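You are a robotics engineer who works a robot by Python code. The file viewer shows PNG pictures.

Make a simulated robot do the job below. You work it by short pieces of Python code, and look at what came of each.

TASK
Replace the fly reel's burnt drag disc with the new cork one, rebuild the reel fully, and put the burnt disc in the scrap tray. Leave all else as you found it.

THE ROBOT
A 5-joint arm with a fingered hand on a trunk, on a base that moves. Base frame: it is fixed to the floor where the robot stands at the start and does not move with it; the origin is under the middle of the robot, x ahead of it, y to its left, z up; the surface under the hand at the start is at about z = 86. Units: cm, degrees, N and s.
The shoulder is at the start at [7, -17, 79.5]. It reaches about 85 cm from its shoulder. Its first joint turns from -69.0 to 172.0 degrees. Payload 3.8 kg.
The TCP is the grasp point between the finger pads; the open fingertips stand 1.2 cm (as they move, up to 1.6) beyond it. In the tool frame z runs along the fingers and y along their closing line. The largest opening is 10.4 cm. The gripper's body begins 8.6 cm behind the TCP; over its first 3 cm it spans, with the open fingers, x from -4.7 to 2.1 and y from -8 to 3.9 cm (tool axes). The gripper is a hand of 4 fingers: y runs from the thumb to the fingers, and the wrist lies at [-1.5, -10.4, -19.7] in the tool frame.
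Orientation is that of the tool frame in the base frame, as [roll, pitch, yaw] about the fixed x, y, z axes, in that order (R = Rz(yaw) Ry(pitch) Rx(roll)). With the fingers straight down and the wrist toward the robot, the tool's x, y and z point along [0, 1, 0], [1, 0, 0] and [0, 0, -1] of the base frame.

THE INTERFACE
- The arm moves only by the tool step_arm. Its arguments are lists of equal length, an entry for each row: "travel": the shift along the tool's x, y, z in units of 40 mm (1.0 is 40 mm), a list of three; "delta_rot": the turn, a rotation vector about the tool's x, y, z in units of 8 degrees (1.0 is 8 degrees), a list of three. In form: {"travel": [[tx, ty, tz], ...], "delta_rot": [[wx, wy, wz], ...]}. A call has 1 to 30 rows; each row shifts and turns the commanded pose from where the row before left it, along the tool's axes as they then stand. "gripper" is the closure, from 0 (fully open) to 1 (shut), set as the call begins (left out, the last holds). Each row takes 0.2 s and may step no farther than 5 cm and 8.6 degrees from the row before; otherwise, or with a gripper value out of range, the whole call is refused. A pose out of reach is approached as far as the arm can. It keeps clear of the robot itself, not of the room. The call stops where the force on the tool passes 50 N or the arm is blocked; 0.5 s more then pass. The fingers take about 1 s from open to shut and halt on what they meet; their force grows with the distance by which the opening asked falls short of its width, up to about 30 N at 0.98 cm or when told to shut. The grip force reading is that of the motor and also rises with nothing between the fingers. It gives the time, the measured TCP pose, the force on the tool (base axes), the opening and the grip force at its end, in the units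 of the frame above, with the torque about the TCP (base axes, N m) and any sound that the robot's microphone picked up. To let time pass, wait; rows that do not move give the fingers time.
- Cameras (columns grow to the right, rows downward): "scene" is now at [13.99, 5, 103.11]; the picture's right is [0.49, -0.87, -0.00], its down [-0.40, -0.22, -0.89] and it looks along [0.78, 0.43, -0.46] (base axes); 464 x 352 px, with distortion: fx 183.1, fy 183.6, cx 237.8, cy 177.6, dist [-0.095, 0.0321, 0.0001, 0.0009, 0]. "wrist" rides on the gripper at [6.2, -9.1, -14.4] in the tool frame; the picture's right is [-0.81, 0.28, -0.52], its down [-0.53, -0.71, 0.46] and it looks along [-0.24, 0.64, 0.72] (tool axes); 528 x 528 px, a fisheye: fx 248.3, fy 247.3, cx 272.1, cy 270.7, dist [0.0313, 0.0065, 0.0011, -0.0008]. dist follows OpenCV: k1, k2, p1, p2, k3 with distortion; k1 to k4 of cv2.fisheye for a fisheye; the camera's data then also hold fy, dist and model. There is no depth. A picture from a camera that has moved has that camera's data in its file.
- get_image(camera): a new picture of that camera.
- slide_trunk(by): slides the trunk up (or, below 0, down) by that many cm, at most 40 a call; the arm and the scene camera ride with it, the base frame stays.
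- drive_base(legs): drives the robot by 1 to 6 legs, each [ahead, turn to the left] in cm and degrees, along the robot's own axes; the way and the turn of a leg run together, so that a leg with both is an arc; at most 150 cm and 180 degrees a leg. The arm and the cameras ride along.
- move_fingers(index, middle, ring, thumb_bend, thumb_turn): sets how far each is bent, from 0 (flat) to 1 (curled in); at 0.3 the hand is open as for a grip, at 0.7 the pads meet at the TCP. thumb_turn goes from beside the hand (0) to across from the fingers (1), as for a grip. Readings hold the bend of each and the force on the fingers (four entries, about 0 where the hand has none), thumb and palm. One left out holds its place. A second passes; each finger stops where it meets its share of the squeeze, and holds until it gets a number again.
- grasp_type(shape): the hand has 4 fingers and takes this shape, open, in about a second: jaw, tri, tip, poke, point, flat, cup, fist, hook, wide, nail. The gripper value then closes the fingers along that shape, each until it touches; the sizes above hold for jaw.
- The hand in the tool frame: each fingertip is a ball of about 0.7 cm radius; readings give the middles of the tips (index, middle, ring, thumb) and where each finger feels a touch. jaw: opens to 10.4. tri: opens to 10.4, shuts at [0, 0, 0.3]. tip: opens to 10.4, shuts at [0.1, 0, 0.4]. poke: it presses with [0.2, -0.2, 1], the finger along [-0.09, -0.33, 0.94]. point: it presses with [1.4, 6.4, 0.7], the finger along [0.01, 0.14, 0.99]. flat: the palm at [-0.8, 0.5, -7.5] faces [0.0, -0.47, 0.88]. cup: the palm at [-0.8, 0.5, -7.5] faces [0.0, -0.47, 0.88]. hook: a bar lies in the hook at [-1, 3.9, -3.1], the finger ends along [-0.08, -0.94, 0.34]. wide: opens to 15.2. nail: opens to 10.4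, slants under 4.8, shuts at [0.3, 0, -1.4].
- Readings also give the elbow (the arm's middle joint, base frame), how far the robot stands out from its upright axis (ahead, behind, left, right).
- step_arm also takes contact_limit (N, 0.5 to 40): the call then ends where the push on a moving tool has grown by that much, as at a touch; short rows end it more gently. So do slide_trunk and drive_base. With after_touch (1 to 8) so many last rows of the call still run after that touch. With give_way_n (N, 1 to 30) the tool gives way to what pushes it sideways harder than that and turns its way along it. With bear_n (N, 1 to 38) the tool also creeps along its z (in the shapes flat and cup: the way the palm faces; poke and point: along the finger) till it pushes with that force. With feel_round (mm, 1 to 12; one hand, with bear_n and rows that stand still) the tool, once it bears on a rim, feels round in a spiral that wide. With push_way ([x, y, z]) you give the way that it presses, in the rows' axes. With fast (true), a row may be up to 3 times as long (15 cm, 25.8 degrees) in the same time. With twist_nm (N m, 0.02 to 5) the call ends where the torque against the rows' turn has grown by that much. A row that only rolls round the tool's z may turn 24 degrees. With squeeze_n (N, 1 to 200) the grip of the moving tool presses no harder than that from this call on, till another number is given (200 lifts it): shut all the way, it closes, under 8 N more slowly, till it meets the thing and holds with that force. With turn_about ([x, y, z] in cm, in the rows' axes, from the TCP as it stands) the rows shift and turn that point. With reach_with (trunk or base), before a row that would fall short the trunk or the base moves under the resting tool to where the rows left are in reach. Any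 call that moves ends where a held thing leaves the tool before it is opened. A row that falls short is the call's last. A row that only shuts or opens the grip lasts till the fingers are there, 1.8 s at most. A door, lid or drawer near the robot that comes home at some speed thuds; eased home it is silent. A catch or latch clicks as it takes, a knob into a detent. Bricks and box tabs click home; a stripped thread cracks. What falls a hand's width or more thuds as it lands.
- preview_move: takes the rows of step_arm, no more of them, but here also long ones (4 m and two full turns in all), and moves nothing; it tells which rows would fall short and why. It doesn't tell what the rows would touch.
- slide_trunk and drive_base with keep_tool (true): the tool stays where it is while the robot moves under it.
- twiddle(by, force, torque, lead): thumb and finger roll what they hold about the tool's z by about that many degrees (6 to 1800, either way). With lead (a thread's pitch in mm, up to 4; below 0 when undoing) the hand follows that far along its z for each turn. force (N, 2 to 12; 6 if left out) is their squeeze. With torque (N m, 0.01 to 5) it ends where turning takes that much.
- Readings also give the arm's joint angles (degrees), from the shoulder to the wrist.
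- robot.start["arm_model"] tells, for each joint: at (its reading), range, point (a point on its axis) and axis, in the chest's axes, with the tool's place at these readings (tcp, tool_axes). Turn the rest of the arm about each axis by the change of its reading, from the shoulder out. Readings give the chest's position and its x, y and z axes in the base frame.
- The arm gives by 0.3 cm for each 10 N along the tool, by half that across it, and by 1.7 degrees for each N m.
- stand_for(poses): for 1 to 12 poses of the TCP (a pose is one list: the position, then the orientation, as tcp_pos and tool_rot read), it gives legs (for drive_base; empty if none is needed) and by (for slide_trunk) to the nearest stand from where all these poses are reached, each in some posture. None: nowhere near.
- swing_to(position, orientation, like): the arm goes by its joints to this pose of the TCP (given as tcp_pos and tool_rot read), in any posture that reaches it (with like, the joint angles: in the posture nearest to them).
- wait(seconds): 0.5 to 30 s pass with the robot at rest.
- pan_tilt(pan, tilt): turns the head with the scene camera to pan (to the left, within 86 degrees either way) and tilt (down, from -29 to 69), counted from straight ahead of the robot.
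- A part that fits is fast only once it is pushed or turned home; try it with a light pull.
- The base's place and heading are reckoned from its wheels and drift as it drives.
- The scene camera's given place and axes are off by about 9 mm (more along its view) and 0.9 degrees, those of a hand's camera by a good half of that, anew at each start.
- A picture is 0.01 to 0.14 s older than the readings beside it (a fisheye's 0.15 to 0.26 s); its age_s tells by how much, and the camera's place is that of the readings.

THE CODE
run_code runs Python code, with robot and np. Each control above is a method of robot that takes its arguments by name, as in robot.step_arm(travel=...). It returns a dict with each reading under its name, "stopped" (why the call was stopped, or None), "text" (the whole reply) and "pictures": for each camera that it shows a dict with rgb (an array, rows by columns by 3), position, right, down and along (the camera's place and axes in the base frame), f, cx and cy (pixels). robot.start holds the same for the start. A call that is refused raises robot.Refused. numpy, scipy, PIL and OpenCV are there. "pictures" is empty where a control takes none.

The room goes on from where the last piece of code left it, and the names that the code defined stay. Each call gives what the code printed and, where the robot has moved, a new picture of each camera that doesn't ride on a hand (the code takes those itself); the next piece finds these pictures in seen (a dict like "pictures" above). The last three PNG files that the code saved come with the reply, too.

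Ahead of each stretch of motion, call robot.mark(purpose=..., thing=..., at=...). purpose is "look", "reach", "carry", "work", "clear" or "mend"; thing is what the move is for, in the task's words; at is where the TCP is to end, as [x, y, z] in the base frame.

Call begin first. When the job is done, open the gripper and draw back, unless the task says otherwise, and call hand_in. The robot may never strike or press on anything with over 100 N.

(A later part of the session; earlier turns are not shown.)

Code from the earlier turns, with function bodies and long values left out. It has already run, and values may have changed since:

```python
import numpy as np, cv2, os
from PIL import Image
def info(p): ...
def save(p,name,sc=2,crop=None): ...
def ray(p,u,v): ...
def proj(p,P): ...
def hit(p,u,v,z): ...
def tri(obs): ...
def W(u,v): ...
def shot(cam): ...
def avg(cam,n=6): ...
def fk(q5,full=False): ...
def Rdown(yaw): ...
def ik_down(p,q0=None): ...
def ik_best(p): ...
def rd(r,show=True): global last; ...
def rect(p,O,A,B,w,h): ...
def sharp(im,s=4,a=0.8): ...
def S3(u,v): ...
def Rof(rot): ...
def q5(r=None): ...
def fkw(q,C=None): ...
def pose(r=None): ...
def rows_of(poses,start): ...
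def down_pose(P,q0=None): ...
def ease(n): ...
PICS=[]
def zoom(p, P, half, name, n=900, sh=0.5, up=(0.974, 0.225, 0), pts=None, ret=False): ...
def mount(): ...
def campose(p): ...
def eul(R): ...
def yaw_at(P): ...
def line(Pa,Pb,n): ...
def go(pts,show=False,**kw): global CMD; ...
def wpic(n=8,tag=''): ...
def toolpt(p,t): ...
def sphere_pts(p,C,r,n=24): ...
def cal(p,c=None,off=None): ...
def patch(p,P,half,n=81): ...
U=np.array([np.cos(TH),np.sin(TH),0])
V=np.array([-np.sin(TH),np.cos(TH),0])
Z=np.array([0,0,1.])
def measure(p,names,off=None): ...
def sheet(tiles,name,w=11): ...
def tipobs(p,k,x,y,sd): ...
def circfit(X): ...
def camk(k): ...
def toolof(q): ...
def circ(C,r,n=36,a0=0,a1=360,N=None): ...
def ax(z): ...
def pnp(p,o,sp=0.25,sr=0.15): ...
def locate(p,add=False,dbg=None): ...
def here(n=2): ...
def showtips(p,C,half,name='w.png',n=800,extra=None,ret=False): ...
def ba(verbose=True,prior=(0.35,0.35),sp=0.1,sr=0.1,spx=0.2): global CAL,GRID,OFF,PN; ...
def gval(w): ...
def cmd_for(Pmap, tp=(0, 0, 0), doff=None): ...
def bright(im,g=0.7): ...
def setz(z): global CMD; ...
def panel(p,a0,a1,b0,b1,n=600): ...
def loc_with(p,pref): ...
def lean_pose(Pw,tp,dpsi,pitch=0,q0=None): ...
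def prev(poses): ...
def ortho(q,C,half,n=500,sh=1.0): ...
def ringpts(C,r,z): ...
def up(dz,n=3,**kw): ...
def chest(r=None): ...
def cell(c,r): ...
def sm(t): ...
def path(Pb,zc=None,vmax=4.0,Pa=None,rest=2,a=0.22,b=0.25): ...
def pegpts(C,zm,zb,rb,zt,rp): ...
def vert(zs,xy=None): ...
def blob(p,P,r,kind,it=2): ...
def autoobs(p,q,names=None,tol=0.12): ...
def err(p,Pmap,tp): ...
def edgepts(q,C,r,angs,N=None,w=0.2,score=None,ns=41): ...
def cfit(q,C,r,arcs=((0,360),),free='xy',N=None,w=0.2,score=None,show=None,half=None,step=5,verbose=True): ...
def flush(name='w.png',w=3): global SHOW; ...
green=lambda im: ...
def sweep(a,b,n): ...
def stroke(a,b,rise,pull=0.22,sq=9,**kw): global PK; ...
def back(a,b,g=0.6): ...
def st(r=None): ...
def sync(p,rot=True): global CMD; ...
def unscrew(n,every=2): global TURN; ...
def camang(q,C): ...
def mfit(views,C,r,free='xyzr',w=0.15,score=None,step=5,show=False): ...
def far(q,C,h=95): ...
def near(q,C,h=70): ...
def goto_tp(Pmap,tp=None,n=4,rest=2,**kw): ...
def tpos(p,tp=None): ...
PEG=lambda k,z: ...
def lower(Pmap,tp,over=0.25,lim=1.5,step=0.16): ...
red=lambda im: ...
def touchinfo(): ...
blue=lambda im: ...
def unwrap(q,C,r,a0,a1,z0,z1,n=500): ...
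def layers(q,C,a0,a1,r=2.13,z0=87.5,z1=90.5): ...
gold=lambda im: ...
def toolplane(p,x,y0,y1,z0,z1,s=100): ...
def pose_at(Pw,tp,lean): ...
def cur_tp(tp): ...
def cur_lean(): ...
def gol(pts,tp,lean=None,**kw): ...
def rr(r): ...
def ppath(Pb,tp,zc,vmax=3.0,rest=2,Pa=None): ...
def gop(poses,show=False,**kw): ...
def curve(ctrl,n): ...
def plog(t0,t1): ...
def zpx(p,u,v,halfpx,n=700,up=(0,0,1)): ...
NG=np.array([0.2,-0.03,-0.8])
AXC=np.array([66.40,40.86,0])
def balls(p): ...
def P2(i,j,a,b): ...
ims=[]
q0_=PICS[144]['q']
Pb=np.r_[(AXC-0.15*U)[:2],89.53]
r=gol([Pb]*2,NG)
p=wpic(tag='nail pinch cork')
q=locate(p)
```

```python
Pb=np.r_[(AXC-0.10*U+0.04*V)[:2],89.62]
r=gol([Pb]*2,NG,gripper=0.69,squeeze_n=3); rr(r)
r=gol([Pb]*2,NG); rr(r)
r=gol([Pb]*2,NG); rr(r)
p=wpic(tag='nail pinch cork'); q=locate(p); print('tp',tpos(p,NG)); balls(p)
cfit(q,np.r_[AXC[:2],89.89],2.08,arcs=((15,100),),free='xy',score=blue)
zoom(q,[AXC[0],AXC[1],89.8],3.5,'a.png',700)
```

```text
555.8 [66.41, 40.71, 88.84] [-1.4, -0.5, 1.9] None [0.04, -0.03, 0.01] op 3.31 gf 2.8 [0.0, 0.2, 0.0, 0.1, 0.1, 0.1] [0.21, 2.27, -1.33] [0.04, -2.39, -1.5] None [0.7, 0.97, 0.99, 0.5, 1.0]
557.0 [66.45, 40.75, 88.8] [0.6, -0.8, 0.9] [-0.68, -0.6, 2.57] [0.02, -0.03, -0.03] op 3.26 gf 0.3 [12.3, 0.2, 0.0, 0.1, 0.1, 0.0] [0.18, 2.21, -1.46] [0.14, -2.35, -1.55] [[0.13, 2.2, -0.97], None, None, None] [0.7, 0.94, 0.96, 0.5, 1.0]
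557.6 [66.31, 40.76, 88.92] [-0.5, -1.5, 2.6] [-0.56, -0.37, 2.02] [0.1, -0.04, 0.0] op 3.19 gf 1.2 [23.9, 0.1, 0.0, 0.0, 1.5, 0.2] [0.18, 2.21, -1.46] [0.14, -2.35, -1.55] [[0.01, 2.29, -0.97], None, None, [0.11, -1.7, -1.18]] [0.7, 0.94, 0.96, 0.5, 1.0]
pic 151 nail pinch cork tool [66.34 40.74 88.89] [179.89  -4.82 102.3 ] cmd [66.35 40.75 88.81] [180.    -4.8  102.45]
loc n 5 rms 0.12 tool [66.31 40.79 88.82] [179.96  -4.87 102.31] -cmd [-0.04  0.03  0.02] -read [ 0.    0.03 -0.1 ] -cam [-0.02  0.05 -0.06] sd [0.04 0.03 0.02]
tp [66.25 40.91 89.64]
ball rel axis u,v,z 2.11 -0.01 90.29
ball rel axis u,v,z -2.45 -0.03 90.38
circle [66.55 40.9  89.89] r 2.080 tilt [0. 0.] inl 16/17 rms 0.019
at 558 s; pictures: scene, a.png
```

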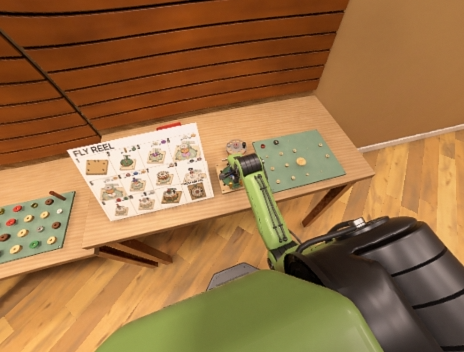

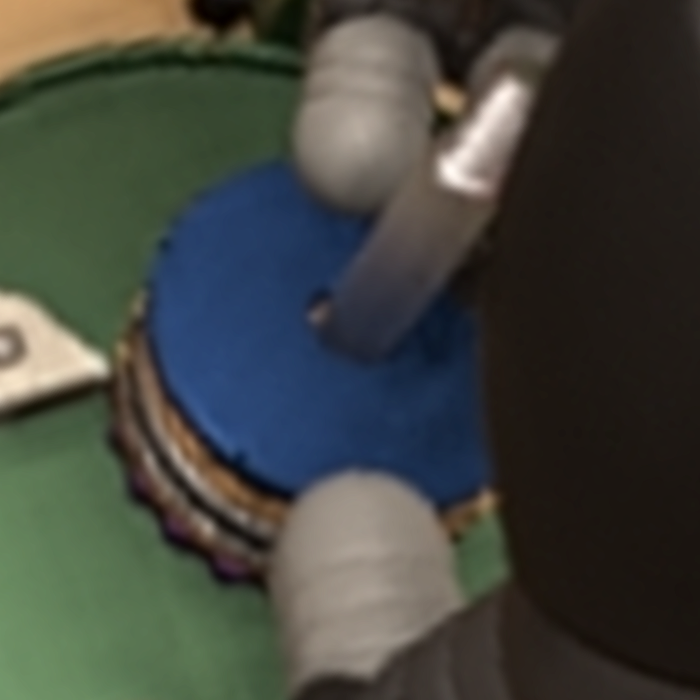

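```python
robot.mark(purpose='carry',thing='blue pressure plate',at=[66.4,40.75,89.7])
Pa=cur_tp(NG); Pb=np.r_[(AXC-0.02*U)[:2],90.45]
r=gol(curve([Pa,Pb],5)+[Pb]*2,NG); rr(r); print(r['stopped'])
p=wpic(tag='plate lifting'); q=locate(p); print('tp',tpos(p,NG)); balls(p)
cfit(q,np.r_[AXC[:2],90.3],2.08,arcs=((15,100),),free='xz',score=blue,w=0.35)
zoom(q,[AXC[0],AXC[1],89.8],3.5,'a.png',700)
```

```text
559.3 [66.36, 40.72, 89.53] [-0.7, 0.3, 0.0] None [-0.01, -0.03, -0.03] op 3.24 gf 0.2 [0.9, 0.0, 0.1, 0.0, 0.1, 0.1] [0.26, 2.31, -1.43] [0.14, -2.35, -1.55] [[0.15, 2.19, -0.78], None, None, None] [0.7, 0.93, 0.95, 0.5, 1.0]
stopped in row 6: the held thing left the tool; the commanded pose is now the measured one
pic 152 plate lifting tool [66.52 40.71 89.45] [-179.91   -4.8   102.31] cmd [66.44 40.73 89.64] [180.    -4.8  102.35]
loc n 5 rms 0.07 tool [66.39 40.73 89.47] [-179.9    -4.8   102.27] -cmd [-0.05  0.   -0.17] -read [ 0.03  0.01 -0.06] -cam [-0.13  0.02  0.02] sd [0.04 0.03 0.02]
tp [66.34 40.86 90.28]
ball rel axis u,v,z 2.28 0.0 90.91
ball rel axis u,v,z -2.38 -0.09 91.03
circle [66.81 40.86 90.12] r 2.080 tilt [0. 0.] inl 17/17 rms 0.016
at 560 s; pictures: scene, a.png
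```

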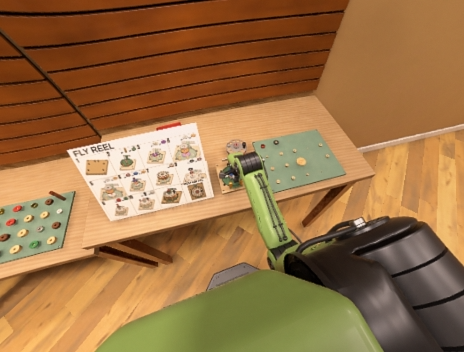

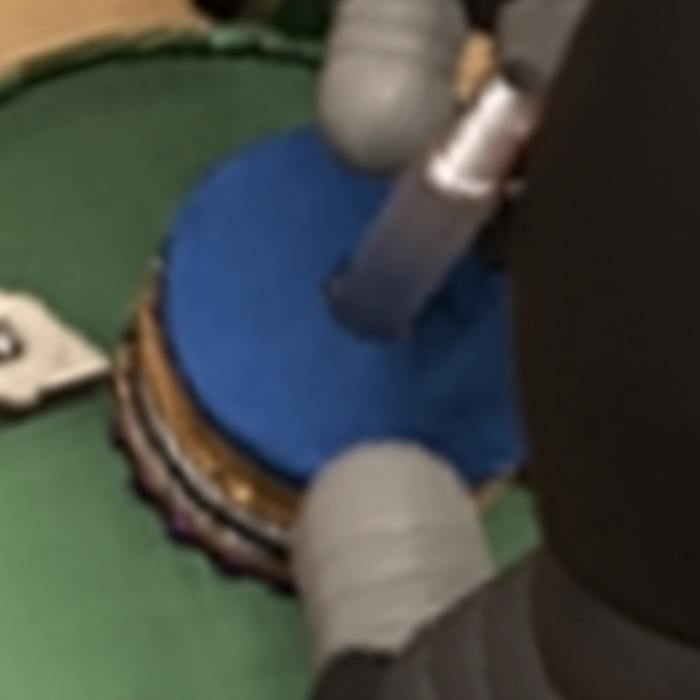

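```python
SHOW=[]
C,r_,N=cfit(q,np.r_[AXC[:2],90.5],2.08,arcs=((15,150),(205,235)),free='z',score=blue,w=0.3,show=True)
C,r_,N=cfit(q,C,2.08,arcs=((15,150),(205,235)),free='zt',score=blue,w=0.2,show=True)
C,r_,N=cfit(q,C,2.08,arcs=((15,150),(205,235)),free='xyz',score=blue,w=0.2,show=True)
flush('a.png')
Image.fromarray(layers(q,AXC,70,170,r=2.1,z0=88,z1=91)).save('b.png')
```

```text
circle [66.4  40.86 90.48] r 2.080 tilt [0. 0.] inl 18/33 rms 0.026
circle [66.4  40.86 90.72] r 2.080 tilt [-5.6  7.9] inl 27/33 rms 0.025
circle [66.47 40.93 90.48] r 2.080 tilt [0. 0.] inl 31/33 rms 0.024
at 560 s; pictures: a.png, b.png
```

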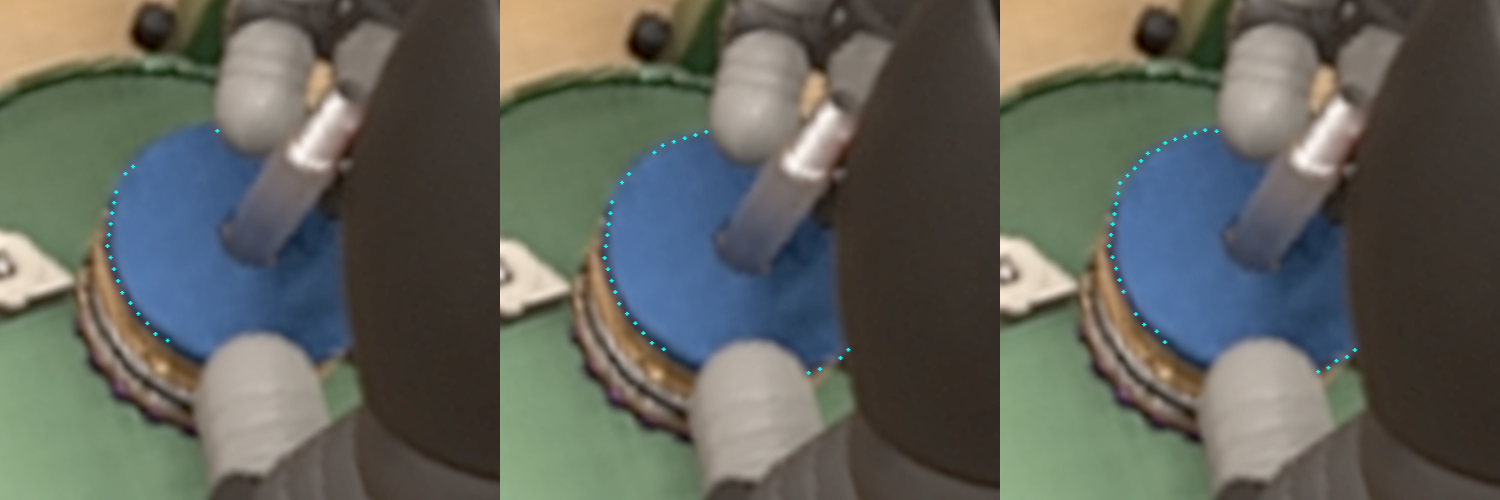

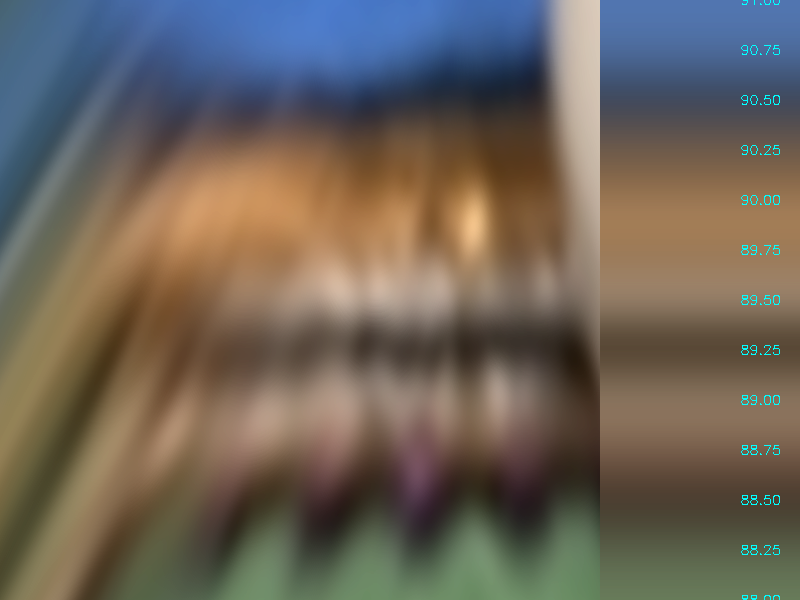

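```python
def posts(q,A=None,show=False):
    A=AXC if A is None else A; out=[]
    for sg in (1,-1):
        a=np.radians(180-21*sg); C=np.r_[(A+5.69*(np.cos(a)*U+np.sin(a)*V))[:2],91.5]
        c,_,_=cfit(q,C,0.48,arcs=far(q,C,110)[1],free='xy',score=lambda im: im[...,0]-im[...,2]*0.5-im[...,1]*0.3,w=0.3,step=10,verbose=False,show=show)
        out.append(c)
    d=out[0]-out[1]; L=np.linalg.norm(d); d/=L; n=np.cross(d,Z); m=(out[0]+out[1])/2
    return m,n,L
SHOW=[]
for i in [138,139,140,142,143,144,150,151,152]:
    m,n,L=posts(PICS[i]['q'],show=i in(139,152)); print(i,m.round(2),'ang %.1f'%np.degrees(np.arctan2(n[1],n[0])),'L %.2f'%L,'axis',(m+5.31*n).round(2),(m+5.31*U).round(2))
flush('a.png',4)
```

```text
138 [61.11 39.79 91.5 ] ang 10.5 L 4.11 axis [66.33 40.75 91.5 ] [66.29 40.96 91.5 ]
139 [61.15 39.8  91.5 ] ang 11.8 L 4.12 axis [66.35 40.89 91.5 ] [66.33 40.96 91.5 ]
140 [61.16 39.8  91.5 ] ang 11.7 L 4.11 axis [66.36 40.88 91.5 ] [66.34 40.97 91.5 ]
142 [61.16 39.8  91.5 ] ang 12.1 L 4.11 axis [66.36 40.9  91.5 ] [66.34 40.96 91.5 ]
143 [61.19 39.8  91.5 ] ang 12.0 L 4.11 axis [66.38 40.9  91.5 ] [66.37 40.96 91.5 ]
144 [61.18 39.8  91.5 ] ang 11.7 L 4.11 axis [66.38 40.88 91.5 ] [66.36 40.97 91.5 ]
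150 [61.13 39.77 91.5 ] ang 12.0 L 4.10 axis [66.33 40.87 91.5 ] [66.31 40.94 91.5 ]
151 [61.26 39.81 91.5 ] ang 12.0 L 4.10 axis [66.45 40.91 91.5 ] [66.44 40.97 91.5 ]
152 [61.32 39.8  91.5 ] ang 12.3 L 4.11 axis [66.51 40.93 91.5 ] [66.5  40.97 91.5 ]
at 560 s; pictures: a.png
```

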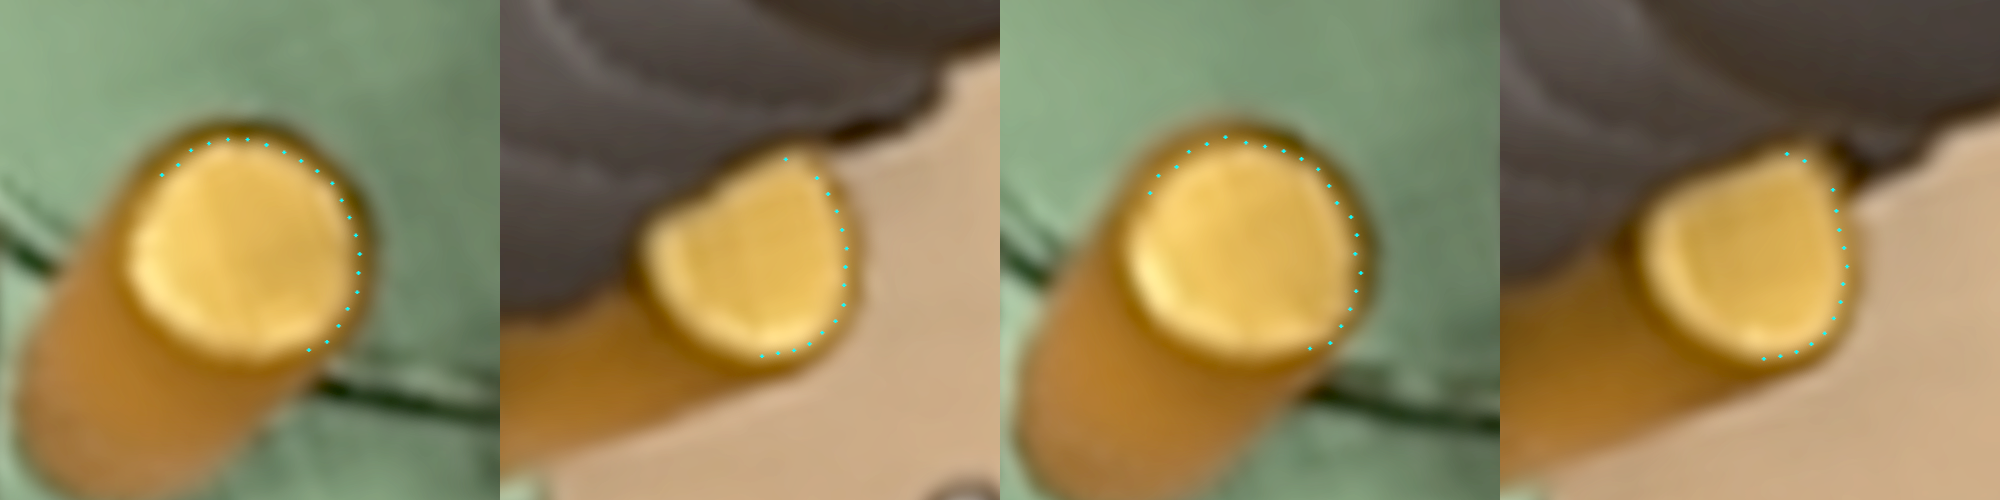

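```python
def axis(q):
    m,n,L=posts(q); A=m+5.31*(0.5*n+0.5*U)+np.array([0.05,-0.06,0]); A[2]=0
    print('axis',A.round(2),'L %.2f'%L); return A
p=wpic(n=16,tag='plate raised'); q=locate(p); AXC=axis(q); balls(p)
SHOW=[]
for free in ('z','xyz','zt'):
    C,r_,N=cfit(q,np.r_[AXC[:2],90.35],2.08,arcs=((15,150),(205,235)),free=free,score=blue,w=0.25)
zoom(q,[AXC[0],AXC[1],90.0],3.0,'a.png',1000,sh=1.0)
Image.fromarray(np.hstack([layers(q,AXC,70,170,r=2.1,z0=88,z1=91)])).save('b.png')
```

```text
pic 153 plate raised tool [66.52 40.71 89.45] [-179.91   -4.8   102.31] cmd [66.44 40.73 89.64] [180.    -4.8  102.35]
loc n 5 rms 0.08 tool [66.39 40.73 89.47] [-179.89   -4.8   102.28] -cmd [-0.05  0.   -0.17] -read [ 0.03  0.01 -0.06] -cam [-0.12  0.02  0.02] sd [0.04 0.03 0.02]
axis [66.55 40.89  0.  ] L 4.11
ball rel axis u,v,z 2.12 0.0 90.91
ball rel axis u,v,z -2.54 -0.09 91.03
circle [66.55 40.89 90.37] r 2.080 tilt [0. 0.] inl 26/33 rms 0.024
circle [66.46 40.93 90.47] r 2.080 tilt [0. 0.] inl 29/33 rms 0.023
circle [66.55 40.89 90.42] r 2.080 tilt [-5.4  6. ] inl 28/33 rms 0.022
at 560 s; pictures: a.png, b.png
```

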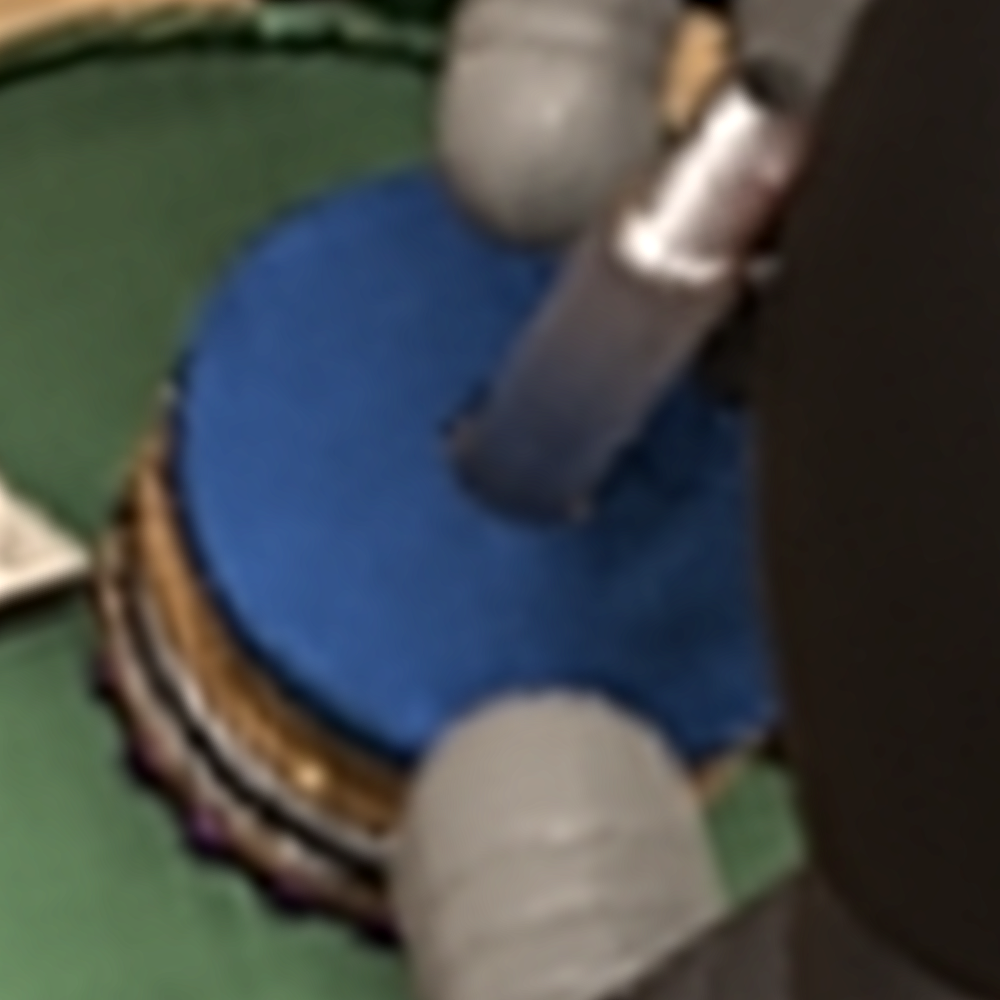

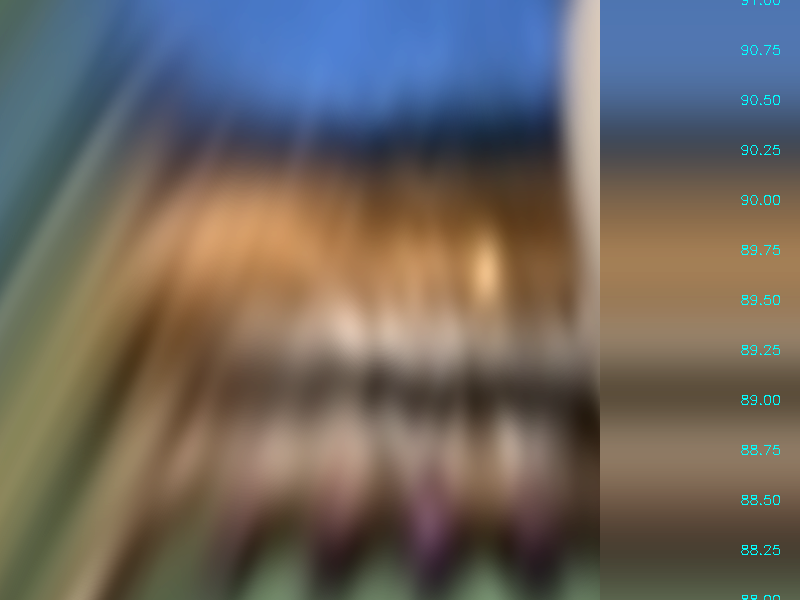

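```python
sync(p)
Pa=cur_tp(NG); Pb=np.r_[(AXC-0.02*U)[:2],91.4]
r=gol(curve([Pa,np.r_[Pb[:2],Pa[2]+0.25],Pb],5)+[Pb]*2,NG,gripper=1.0,squeeze_n=2); rr(r); print(r['stopped'])
p=wpic(tag='plate lifting'); q=locate(p); print('tp',tpos(p,NG)); AXC=axis(q); balls(p)
C,r_,N=cfit(q,np.r_[AXC[:2],p['P'][2]+1.0],2.08,arcs=((15,150),(205,235)),free='xyz',score=blue,w=0.3)
print('plate top in tool',(p['R'].T@(C-p['P'])).round(2))
zoom(q,[AXC[0],AXC[1],90.5],3.5,'a.png',700)
```

```text
561.4 [66.63, 40.7, 90.69] [0.8, 0.6, 0.1] [0.89, -0.18, -0.06] [-0.01, -0.01, 0.0] op 1.96 gf 0.1 [15.4, 0.0, 0.0, 0.1, 6.6, 0.0] [0.18, 1.4, -0.96] [0.21, -2.68, -1.41] [[0.15, 1.2, -0.43], None, None, [0.03, -2.24, -0.7]] [0.72, 0.93, 0.95, 0.47, 1.0]
None
pic 154 plate lifting tool [66.64 40.73 90.63] [-179.92   -4.68  102.33] cmd [66.59 40.76 90.59] [180.   -4.8 102.3]
loc n 7 rms 0.10 tool [66.61 40.76 90.57] [-179.94   -4.77  102.26] -cmd [ 0.02 -0.   -0.02] -read [-0.02  0.06 -0.12] -cam [-0.03  0.03 -0.06] sd [0.01 0.02 0.01]
tp [66.56 40.88 91.38]
axis [66.5  40.89  0.  ] L 4.12
ball rel axis u,v,z 1.48 -0.06 91.54
ball rel axis u,v,z -2.6 -0.04 91.99
circle [66.45 40.9  91.03] r 2.080 tilt [0. 0.] inl 24/33 rms 0.022
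plate top in tool [ 0.21 -0.13 -0.44]
at 561 s; pictures: scene, a.png
```

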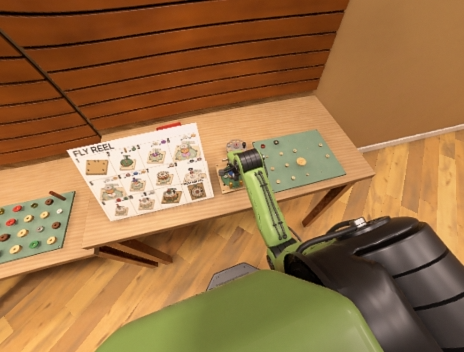

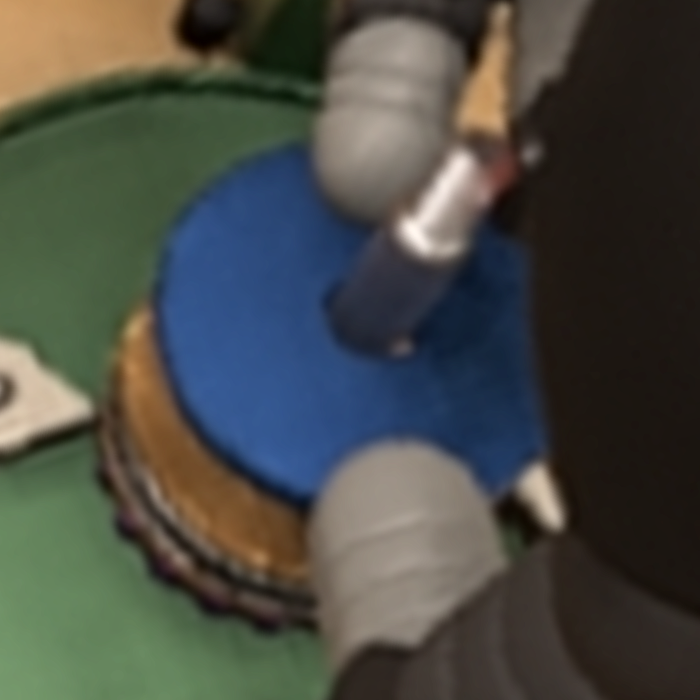

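```python
Pb=cur_tp(NG)
r=gol([Pb]*3,NG,gripper=0.675,squeeze_n=3); rr(r); print(r['stopped'])
r=gol([Pb]*2,NG); rr(r)
p=wpic(tag='plate eased'); q=locate(p); print('tp',tpos(p,NG)); AXC=axis(q); balls(p)
C,r_,N=cfit(q,np.r_[AXC[:2],91.2],2.08,arcs=((15,150),(205,235)),free='xyz',score=blue,w=0.4)
C,r_,N=cfit(q,np.r_[AXC[:2],C[2]],2.08,arcs=((15,150),(205,235)),free='zt',score=blue,w=0.3)
print('plate top in tool',(p['R'].T@(C-p['P'])).round(2))
zoom(q,[AXC[0],AXC[1],90.5],3.5,'a.png',700)
```

```text
562.7 [66.58, 40.69, 90.68] [0.1, 1.0, 0.2] [-0.8, -0.35, -0.43] [-0.02, -0.03, -0.02] op 3.64 gf 0.1 [0.0, 0.1, 0.0, 0.0, 0.0, 0.0] [0.23, 2.49, -1.38] [0.22, -2.53, -1.53] None [0.68, 0.93, 0.95, 0.45, 1.0]
None
563.2 [66.59, 40.69, 90.68] [0.0, -0.4, -0.1] [0.22, 0.43, 0.25] [0.0, 0.02, -0.02] op 3.45 gf 0.1 [0.0, 0.0, 0.0, 0.0, 0.1, 0.0] [0.19, 2.43, -1.37] [0.19, -2.41, -1.5] None [0.68, 0.93, 0.95, 0.49, 1.0]
pic 155 plate eased tool [66.61 40.72 90.62] [-179.92   -4.68  102.33] cmd [66.59 40.76 90.59] [180.   -4.8 102.3]
loc n 7 rms 0.09 tool [66.58 40.75 90.55] [-179.95   -4.78  102.26] -cmd [-0.01 -0.01 -0.04] -read [-0.01  0.06 -0.13] -cam [-0.02  0.04 -0.07] sd [0.01 0.02 0.01]
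tp [66.53 40.88 91.36]
axis [66.66 40.84  0.  ] L 4.13
ball rel axis u,v,z 2.33 -0.01 91.93
ball rel axis u,v,z -2.51 0.02 92.06
circle [66.22 40.86 90.57] r 2.080 tilt [0. 0.] inl 27/33 rms 0.017
circle [66.66 40.84 89.93] r 2.080 tilt [-2.   2.3] inl 26/33 rms 0.024
plate top in tool [0.01 0.1  0.62]
at 563 s; pictures: scene, a.png
```

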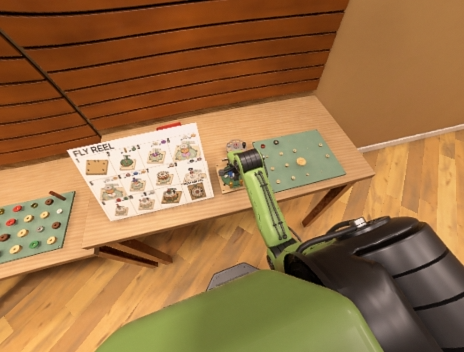

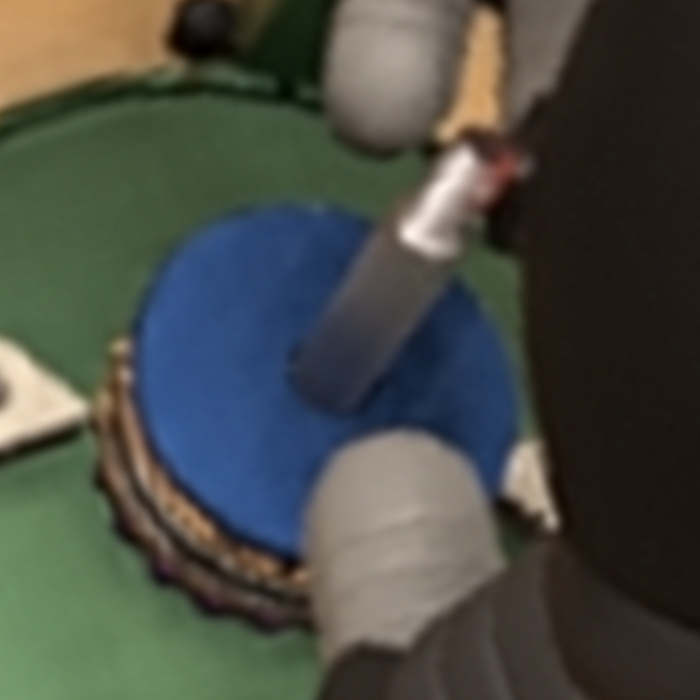

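```python
for i in list(range(92,99))+list(range(110,118))+list(range(119,132))+[140,141,142,143,144,150,151,153,155]:
    p=PICS[i]
    if 'q' not in p: continue
    q=p['q']; m,n,L=posts(q,np.array([66.45,40.87,0])); A=m+5.31*(0.5*n+0.5*U)+np.array([0.05,-0.06,0])
    C,_,_=cfit(q,np.r_[A[:2],89.95],2.08,arcs=((20,105),),free='xy',score=blue,w=0.3,verbose=False)
    ft=p['r']['fingertips']; b=[p['P']+p['R']@np.array(ft[k]) for k in (0,3)]
    print(i,p['tag'][:16].ljust(16),'axis',A[:2].round(2),'L %.2f'%L,'plate du,dv %.2f %.2f'%((C-A)@U,(C-A)@V),'idx u,v,z %.2f %.2f %.2f'%((b[0]-A)@U,(b[0]-A)@V,b[0][2]),'thb %.2f %.2f %.2f'%((b[1]-A)@U,(b[1]-A)@V,b[1][2]),'Fz',(p['r'].get('mean force') or p['r']['contact_force']))
```

```text
92 tip above        axis [66.51 40.8 ] L 4.13 plate du,dv -0.08 0.07 idx u,v,z 2.97 -0.08 90.56 thb -3.27 -0.04 90.62 Fz [0.33, 0.19, -0.09]
93 tip at           axis [66.51 40.8 ] L 4.14 plate du,dv -0.08 0.07 idx u,v,z 3.03 -0.07 89.52 thb -3.21 -0.02 89.57 Fz [-0.49, -0.24, -0.35]
94 pack gripped     axis [66.51 40.82] L 4.15 plate du,dv -0.05 0.06 idx u,v,z 2.60 -0.02 89.61 thb -2.53 0.04 89.72 Fz [-0.02, -0.28, 2.84]
95 pack gripped 2   axis [66.52 40.8 ] L 4.14 plate du,dv -0.03 0.06 idx u,v,z 2.65 0.01 89.45 thb -2.65 -0.02 89.41 Fz [0.09, 0.22, 1.95]
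96 pack up 0.25     axis [66.51 40.8 ] L 4.14 plate du,dv -0.10 0.07 idx u,v,z 2.51 -0.08 89.72 thb -2.67 -0.06 89.68 Fz [0.15, -0.22, 0.69]
97 pack closer      axis [66.51 40.8 ] L 4.14 plate du,dv -0.05 0.09 idx u,v,z 2.74 0.00 89.69 thb -2.65 0.02 89.67 Fz [0.36, -0.53, 1.74]
98 pack closer 2    axis [66.52 40.84] L 4.14 plate du,dv -0.06 0.08 idx u,v,z 2.60 0.02 89.86 thb -2.54 0.07 90.00 Fz [0.08, -0.6, 6.48]
110 tip above        axis [66.41 40.86] L 4.12 plate du,dv -0.11 0.02 idx u,v,z 3.20 0.05 90.94 thb -3.11 0.01 91.02 Fz [-0.06, 0.19, 0.06]
111 tip at           axis [66.4  40.86] L 4.14 plate du,dv -0.08 0.02 idx u,v,z 3.22 -0.01 89.36 thb -3.09 -0.04 89.43 Fz [0.23, 0.47, -0.37]
112 pack pinch       axis [66.42 40.89] L 4.13 plate du,dv -0.06 0.04 idx u,v,z 2.69 0.16 89.38 thb -2.77 0.09 89.55 Fz [0.31, -0.66, 1.91]
113 pack pinch 2     axis [66.42 40.9 ] L 4.13 plate du,dv -0.02 0.02 idx u,v,z 2.65 0.19 89.33 thb -2.76 0.07 89.47 Fz [0.47, -0.69, 1.47]
114 reopened         axis [66.42 40.9 ] L 4.13 plate du,dv -0.02 0.03 idx u,v,z 3.08 0.04 89.13 thb -2.93 -0.02 89.42 Fz [0.51, -0.37, 0.75]
115 at plate         axis [66.42 40.89] L 4.12 plate du,dv -0.05 0.04 idx u,v,z 3.08 -0.12 89.72 thb -2.93 -0.11 89.98 Fz [-0.32, -0.08, 0.03]
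116 plate pinch      axis [66.43 40.89] L 4.12 plate du,dv -0.08 0.04 idx u,v,z 2.51 -0.12 89.85 thb -2.54 -0.04 89.88 Fz [-0.04, -0.28, 1.74]
117 plate pinch      axis [66.43 40.89] L 4.14 plate du,dv -0.10 0.04 idx u,v,z 2.39 -0.12 90.20 thb -2.62 -0.08 90.26 Fz [0.06, 0.01, 1.78]
119 nail above plate axis [66.43 40.89] L 4.13 plate du,dv -0.07 0.03 idx u,v,z 3.07 -0.22 90.91 thb -3.07 -0.18 90.94 Fz [-0.02, -0.12, -0.27]
120 nail at plate    axis [66.41 40.9 ] L 4.11 plate du,dv -0.08 0.03 idx u,v,z 2.87 -0.14 90.54 thb -3.17 -0.18 90.53 Fz [-0.42, -0.5, 0.43]
121 plate nail pinch axis [66.42 40.89] L 4.11 plate du,dv -0.03 0.01 idx u,v,z 2.60 0.01 90.36 thb -2.51 -0.13 90.39 Fz [-0.31, 0.02, 0.52]
122 plate lifting    axis [66.43 40.9 ] L 4.12 plate du,dv -0.05 0.02 idx u,v,z 2.56 -0.02 90.79 thb -2.48 0.01 90.84 Fz [0.1, 0.3, -0.6]
123 nail at plate    axis [66.42 40.9 ] L 4.10 plate du,dv -0.01 0.02 idx u,v,z 2.83 -0.09 90.36 thb -2.98 -0.00 90.50 Fz [0.01, -0.16, -0.21]
124 plate nail pinch axis [66.42 40.89] L 4.11 plate du,dv -0.09 -0.02 idx u,v,z 2.59 0.06 90.23 thb -2.53 0.03 90.51 Fz [1.17, -0.81, 0.95]
125 plate lifting    axis [66.39 40.88] L 4.12 plate du,dv -0.10 -0.05 idx u,v,z 2.07 -0.05 90.74 thb -2.34 0.01 90.83 Fz [1.0, -0.5, -0.6]
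126 touch top        axis [66.39 40.87] L 4.12 plate du,dv -0.09 -0.05 idx u,v,z 2.30 -0.00 90.60 thb -2.27 -0.02 90.64 Fz [-0.36, 0.17, 0.37]
127 touch top        axis [66.38 40.87] L 4.11 plate du,dv -0.09 -0.05 idx u,v,z 2.27 0.00 90.52 thb -2.11 -0.04 90.70 Fz [0.26, -0.14, 2.16]
128 risen 4          axis [66.38 40.85] L 4.14 plate du,dv -0.10 0.00 idx u,v,z 5.51 -0.12 92.95 thb -5.77 0.03 93.13 Fz [0.0, -0.1, -0.8]
129 tip above        axis [66.39 40.86] L 4.12 plate du,dv -0.04 -0.03 idx u,v,z 3.07 -0.13 90.33 thb -2.95 -0.00 90.43 Fz [0.15, -0.13, -0.03]
130 tip at           axis [66.4  40.86] L 4.12 plate du,dv -0.08 -0.02 idx u,v,z 3.12 -0.14 89.51 thb -2.99 -0.05 89.55 Fz [0.74, 0.22, -0.57]
131 pack rising      axis [66.4  40.87] L 4.14 plate du,dv -0.04 0.02 idx u,v,z 2.10 -0.03 90.40 thb -2.07 -0.01 90.56 Fz [0.24, -0.81, 3.33]
140 nail at plate    axis [66.39 40.87] L 4.11 plate du,dv -0.06 0.02 idx u,v,z 2.76 -0.16 90.21 thb -2.94 -0.07 90.32 Fz [-0.64, -0.18, 0.8]
141 nail touch plate axis [66.39 40.86] L 4.11 plate du,dv -0.10 0.00 idx u,v,z 2.62 -0.02 90.29 thb -2.74 0.02 90.25 Fz [0.2, -0.07, 0.51]
142 nail pinch plate axis [66.4  40.87] L 4.12 plate du,dv -0.01 -0.02 idx u,v,z 2.53 -0.12 90.35 thb -2.46 -0.04 90.53 Fz [-0.19, 0.2, 3.4]
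143 nail at cork     axis [66.42 40.88] L 4.11 plate du,dv -0.07 -0.06 idx u,v,z 2.62 -0.12 90.19 thb -2.80 0.01 90.25 Fz [-1.55, 0.17, 2.26]
144 nail pinch cork  axis [66.42 40.86] L 4.10 plate du,dv -0.08 -0.03 idx u,v,z 2.64 -0.13 90.16 thb -2.76 -0.11 90.21 Fz [0.51, 0.5, 2.0]
150 nail pinch cork  axis [66.37 40.85] L 4.10 plate du,dv -0.11 -0.03 idx u,v,z 2.57 -0.32 90.08 thb -2.68 -0.17 90.21 Fz [1.66, 0.4, 2.19]
151 nail pinch cork  axis [66.49 40.88] L 4.10 plate du,dv -0.00 0.03 idx u,v,z 2.01 -0.01 90.29 thb -2.55 -0.03 90.38 Fz [-0.56, -0.37, 2.02]
153 plate raised     axis [66.55 40.89] L 4.11 plate du,dv 0.35 -0.12 idx u,v,z 2.12 0.00 90.91 thb -2.54 -0.09 91.03 Fz [-0.7, 0.3, 0.0]
155 plate eased      axis [66.66 40.84] L 4.13 plate du,dv 0.01 -0.02 idx u,v,z 2.33 -0.01 91.93 thb -2.51 0.02 92.06 Fz [0.22, 0.43, 0.25]
at 563 s; pictures: none, as the robot has not moved
```

```python
NG=np.array([0.18,-0.04,-0.70])   # tool point: middle between the nails, at their undersides
sync(PICS[-1]); AXC=np.array([66.65,40.85,0])
robot.mark(purpose='mend',thing='blue pressure plate',at=[66.68,40.72,88.87])
Pa=cur_tp(NG); Pb=np.r_[(AXC-0.03*U)[:2],89.57]
r=gol([Pa]+curve([Pa,np.r_[Pb[:2],Pa[2]-0.4],Pb],6)+[Pb]*2,NG,gripper=0.612,squeeze_n=2); rr(r)
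p=wpic(tag='nail at seam'); q=locate(p); print('tp',tpos(p,NG)); AXC=axis(q); balls(p)
cfit(q,np.r_[AXC[:2],89.89],2.08,arcs=((15,100),),free='xy',score=blue);
```

```text
565.1 [66.63, 40.77, 88.96] [0.1, 0.0, 0.2] [-0.17, 0.03, 0.17] [0.02, 0.01, -0.01] op 4.11 gf 0.0 [0.0, 0.0, 0.0, 0.0, 0.1, 0.1] [0.19, 2.73, -1.45] [0.19, -2.75, -1.57] None [0.65, 0.93, 0.95, 0.42, 1.0]
pic 156 nail at seam tool [66.64 40.73 88.81] [-179.9    -4.75  102.27] cmd [66.69 40.73 88.86] [180.    -4.8  102.22]
loc n 5 rms 0.07 tool [66.69 40.82 88.87] [-179.87   -4.8   102.28] -cmd [0.   0.08 0.02] -read [ 0.06  0.05 -0.09] -cam [0.05 0.09 0.06] sd [0.04 0.03 0.02]
tp [66.63 40.93 89.59]
axis [66.66 40.83  0.  ] L 4.11
ball rel axis u,v,z 2.76 0.03 90.33
ball rel axis u,v,z -2.72 0.06 90.46
circle [66.73 40.8  89.89] r 2.080 tilt [0. 0.] inl 17/17 rms 0.020
at 565 s; pictures: scene
```

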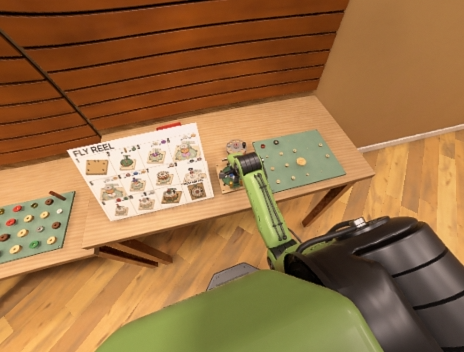

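```python
sync(p)
robot.mark(purpose='work',thing='blue pressure plate',at=[66.7,40.72,88.85])
Pb=np.r_[(AXC+0.0*U)[:2],89.52]
r=gol([Pb]*2,NG); 
r=gol([Pb+[0,0,0.02*i] for i in range(1,6)],NG,gripper=0.677,squeeze_n=2); rr(r)
r=gol([cur_tp(NG)]*2,NG); rr(r)
p=wpic(tag='nail in seam'); q=locate(p); print('tp',tpos(p,NG)); AXC=axis(q); balls(p)
cfit(q,np.r_[AXC[:2],89.89],2.08,arcs=((15,100),),free='xy',score=blue);
zoom(q,[AXC[0],AXC[1],89.8],3.2,'a.png',700)
```

```text
567.7 [66.71, 40.65, 88.92] [-0.9, 0.2, 3.6] None [0.03, -0.05, 0.0] op 3.44 gf 1.8 [1.1, 0.0, 0.0, 0.0, 0.9, 0.1] [0.17, 2.47, -1.45] [0.19, -2.46, -1.52] [[-0.12, 2.13, -0.76], None, None, [-0.16, -2.02, -0.66]] [0.68, 0.95, 0.97, 0.48, 1.0]
568.2 [66.71, 40.65, 88.92] [-0.7, -0.9, 1.2] [0.01, -0.15, 1.47] [0.02, 0.02, 0.01] op 3.46 gf 2.7 [1.9, 0.0, 0.1, 0.1, 1.9, 0.1] [0.17, 2.47, -1.45] [0.19, -2.45, -1.47] [[-0.12, 2.13, -0.83], None, None, [-0.09, -1.97, -0.8]] [0.68, 0.95, 0.97, 0.48, 1.0]
pic 157 nail in seam tool [66.74 40.72 89.01] [-179.91   -4.61  102.28] cmd [66.73 40.72 88.91] [180.    -4.8  102.18]
loc n 5 rms 0.10 tool [66.68 40.71 88.99] [-179.9    -4.71  102.22] -cmd [-0.04 -0.01  0.08] -read [-0.03  0.06  0.07] -cam [-0.05 -0.01 -0.02] sd [0.04 0.03 0.02]
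tp [66.62 40.82 89.7 ]
axis [66.66 40.83  0.  ] L 4.11
ball rel axis u,v,z 2.47 -0.1 90.45
ball rel axis u,v,z -2.45 -0.04 90.48
circle [66.64 40.84 89.89] r 2.080 tilt [0. 0.] inl 15/17 rms 0.018
at 568 s; pictures: scene, a.png
```

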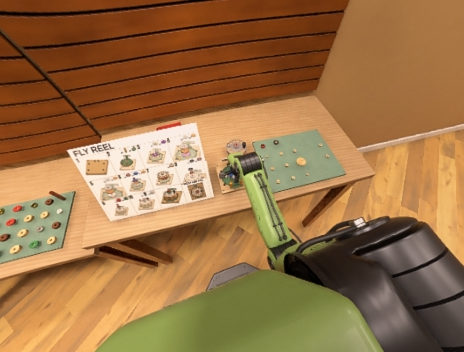

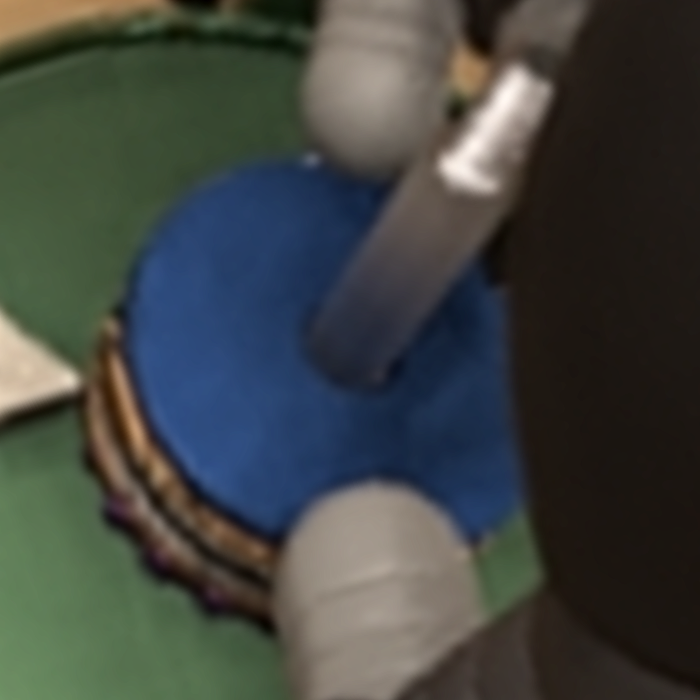

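```python
robot.mark(purpose='carry',thing='blue pressure plate',at=[66.72,40.72,89.9])
Pa=cur_tp(NG); Pb=np.r_[Pa[:2],90.6]
r=gol(curve([Pa,Pb],7)+[Pb]*2,NG); rr(r); print(r['stopped'])
p=wpic(tag='plate lifting'); q=locate(p); print('tp',tpos(p,NG)); AXC=axis(q); balls(p)
C,r_,N=cfit(q,np.r_[AXC[:2],90.3],2.08,arcs=((15,150),(205,235)),free='z',score=blue,w=0.45)
print('plate top in tool',(p['R'].T@(C-p['P'])).round(2))
zoom(q,[AXC[0],AXC[1],90.2],3.2,'a.png',700)
```

```text
569.7 [66.77, 40.68, 89.6] [-0.1, 0.8, 0.6] None [0.02, 0.0, 0.01] op 3.3 gf 0.0 [0.0, 0.0, 0.0, 0.1, 0.0, 0.0] [0.18, 2.45, -1.26] [0.19, -2.45, -1.47] None [0.69, 0.93, 0.95, 0.49, 1.0]
stopped in row 6: the held thing left the tool; the commanded pose is now the measured one
pic 158 plate lifting tool [66.7  40.76 89.55] [-179.94   -4.65  102.21] cmd [66.72 40.72 89.89] [180.    -4.8  102.16]
loc n 6 rms 0.09 tool [66.68 40.7  89.57] [-179.94   -4.69  102.2 ] -cmd [-0.04 -0.02 -0.32] -read [-0.09  0.02 -0.03] -cam [-0.02 -0.06  0.02] sd [0.03 0.03 0.02]
tp [66.62 40.82 90.28]
axis [66.66 40.83  0.  ] L 4.14
ball rel axis u,v,z 2.44 -0.08 90.84
ball rel axis u,v,z -2.46 -0.04 91.05
circle [66.66 40.84 89.78] r 2.080 tilt [0. 0.] inl 25/33 rms 0.025
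plate top in tool [ 0.15  0.01 -0.2 ]
at 570 s; pictures: scene, a.png
```

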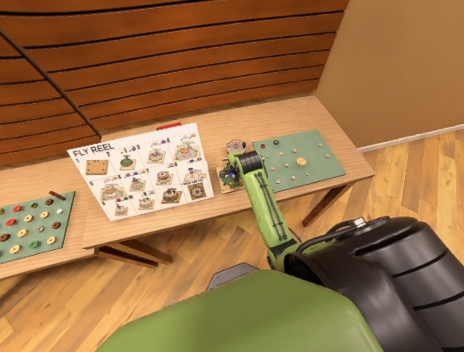

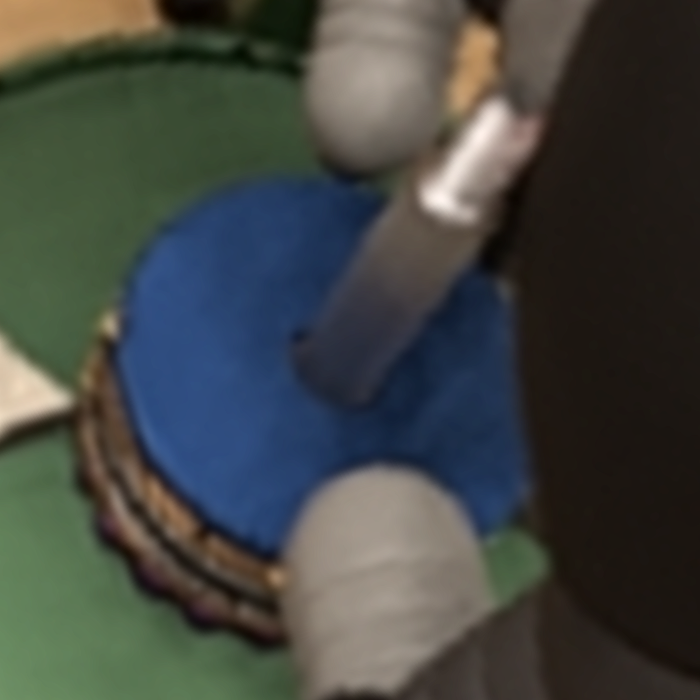

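```python
sync(p)
robot.mark(purpose='mend',thing='blue pressure plate',at=[66.7,40.72,88.75])
Pa=cur_tp(NG); Pb=np.r_[(AXC-0.02*U)[:2],89.44]
r=gol([Pa]+curve([Pa,np.r_[Pb[:2],Pa[2]-0.2],Pb],4)+[Pb]*2,NG,gripper=0.632,squeeze_n=3); rr(r)
p=wpic(tag='nail at seam'); q=locate(p); print('tp',tpos(p,NG)); AXC=axis(q); balls(p)
```

```text
571.1 [66.82, 40.73, 88.71] [-0.5, 0.1, 1.4] [-1.26, -0.52, 0.83] [-0.01, -0.06, -0.01] op 3.78 gf 0.0 [1.0, 0.0, 0.1, 0.0, 0.1, 0.0] [0.19, 2.62, -1.39] [0.2, -2.6, -1.51] [[0.05, 5.11, -2.0], None, None, None] [0.66, 0.93, 0.95, 0.45, 1.0]
pic 159 nail at seam tool [66.84 40.54 88.77] [179.96  -4.6  102.16] cmd [66.71 40.72 88.73] [180.    -4.8  102.19]
loc n 5 rms 0.09 tool [66.74 40.7  88.74] [-179.98   -4.65  102.2 ] -cmd [ 0.03 -0.02  0.01] -read [-0.08 -0.03  0.03] -cam [-0.11  0.15 -0.03] sd [0.03 0.03 0.02]
tp [66.67 40.81 89.45]
axis [66.66 40.84  0.  ] L 4.11
ball rel axis u,v,z 2.67 -0.1 90.14
ball rel axis u,v,z -2.55 -0.05 90.26
at 571 s; pictures: scene
```

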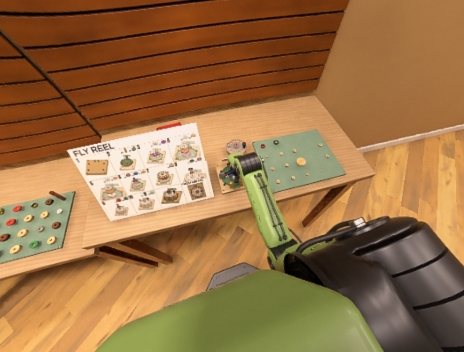

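```python
sync(p)
robot.mark(purpose='work',thing='blue pressure plate',at=[66.68,40.72,88.82])
Pb=np.r_[(AXC-0.06*U)[:2],89.44]
r=gol([Pb+[0,0,0.012*i] for i in range(1,7)],NG,gripper=0.707,squeeze_n=3); rr(r)
r=gol([cur_tp(NG)]*2,NG); rr(r)
p=wpic(tag='nail in seam'); q=locate(p); print('tp',tpos(p,NG)); AXC=axis(q); balls(p)
cfit(q,np.r_[AXC[:2],89.89],2.08,arcs=((15,100),),free='xy',score=blue);
zoom(q,[AXC[0],AXC[1],89.8],3.2,'a.png',700)
```

```text
573.2 [66.56, 40.78, 88.79] [-1.7, -0.7, 2.4] None [0.09, 0.02, 0.02] op 3.21 gf 2.8 [0.8, 0.3, 0.0, 0.0, 0.2, 0.0] [0.16, 2.17, -1.36] [0.27, -2.36, -1.48] [[0.31, 2.13, -1.03], None, None, [-0.2, -1.86, -0.77]] [0.7, 0.97, 0.99, 0.5, 1.0]
574.3 [66.56, 40.77, 88.83] [-3.4, -1.4, 1.8] [-2.98, -0.86, 1.76] [0.04, -0.01, -0.01] op 3.07 gf 1.5 [31.2, 0.3, 0.0, 0.0, 0.1, 0.0] [0.16, 2.17, -1.36] [0.27, -2.36, -1.48] [[0.22, 2.27, -1.18], None, None, None] [0.7, 0.94, 0.96, 0.5, 1.0]
pic 160 nail in seam tool [66.6  40.7  88.75] [-180.     -4.75  102.15] cmd [66.66 40.71 88.8 ] [180.   -4.8 102.2]
loc n 5 rms 0.09 tool [66.55 40.79 88.83] [-179.98   -4.78  102.24] -cmd [-0.11  0.08  0.03] -read [-0.01  0.02  0.  ] -cam [-0.05  0.1   0.08] sd [0.04 0.03 0.02]
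tp [66.48 40.9  89.55]
axis [66.66 40.84  0.  ] L 4.11
ball rel axis u,v,z 2.05 0.0 90.2
ball rel axis u,v,z -2.48 0.14 90.33
circle [66.72 40.87 89.89] r 2.080 tilt [0. 0.] inl 16/17 rms 0.018
at 575 s; pictures: scene, a.png
```

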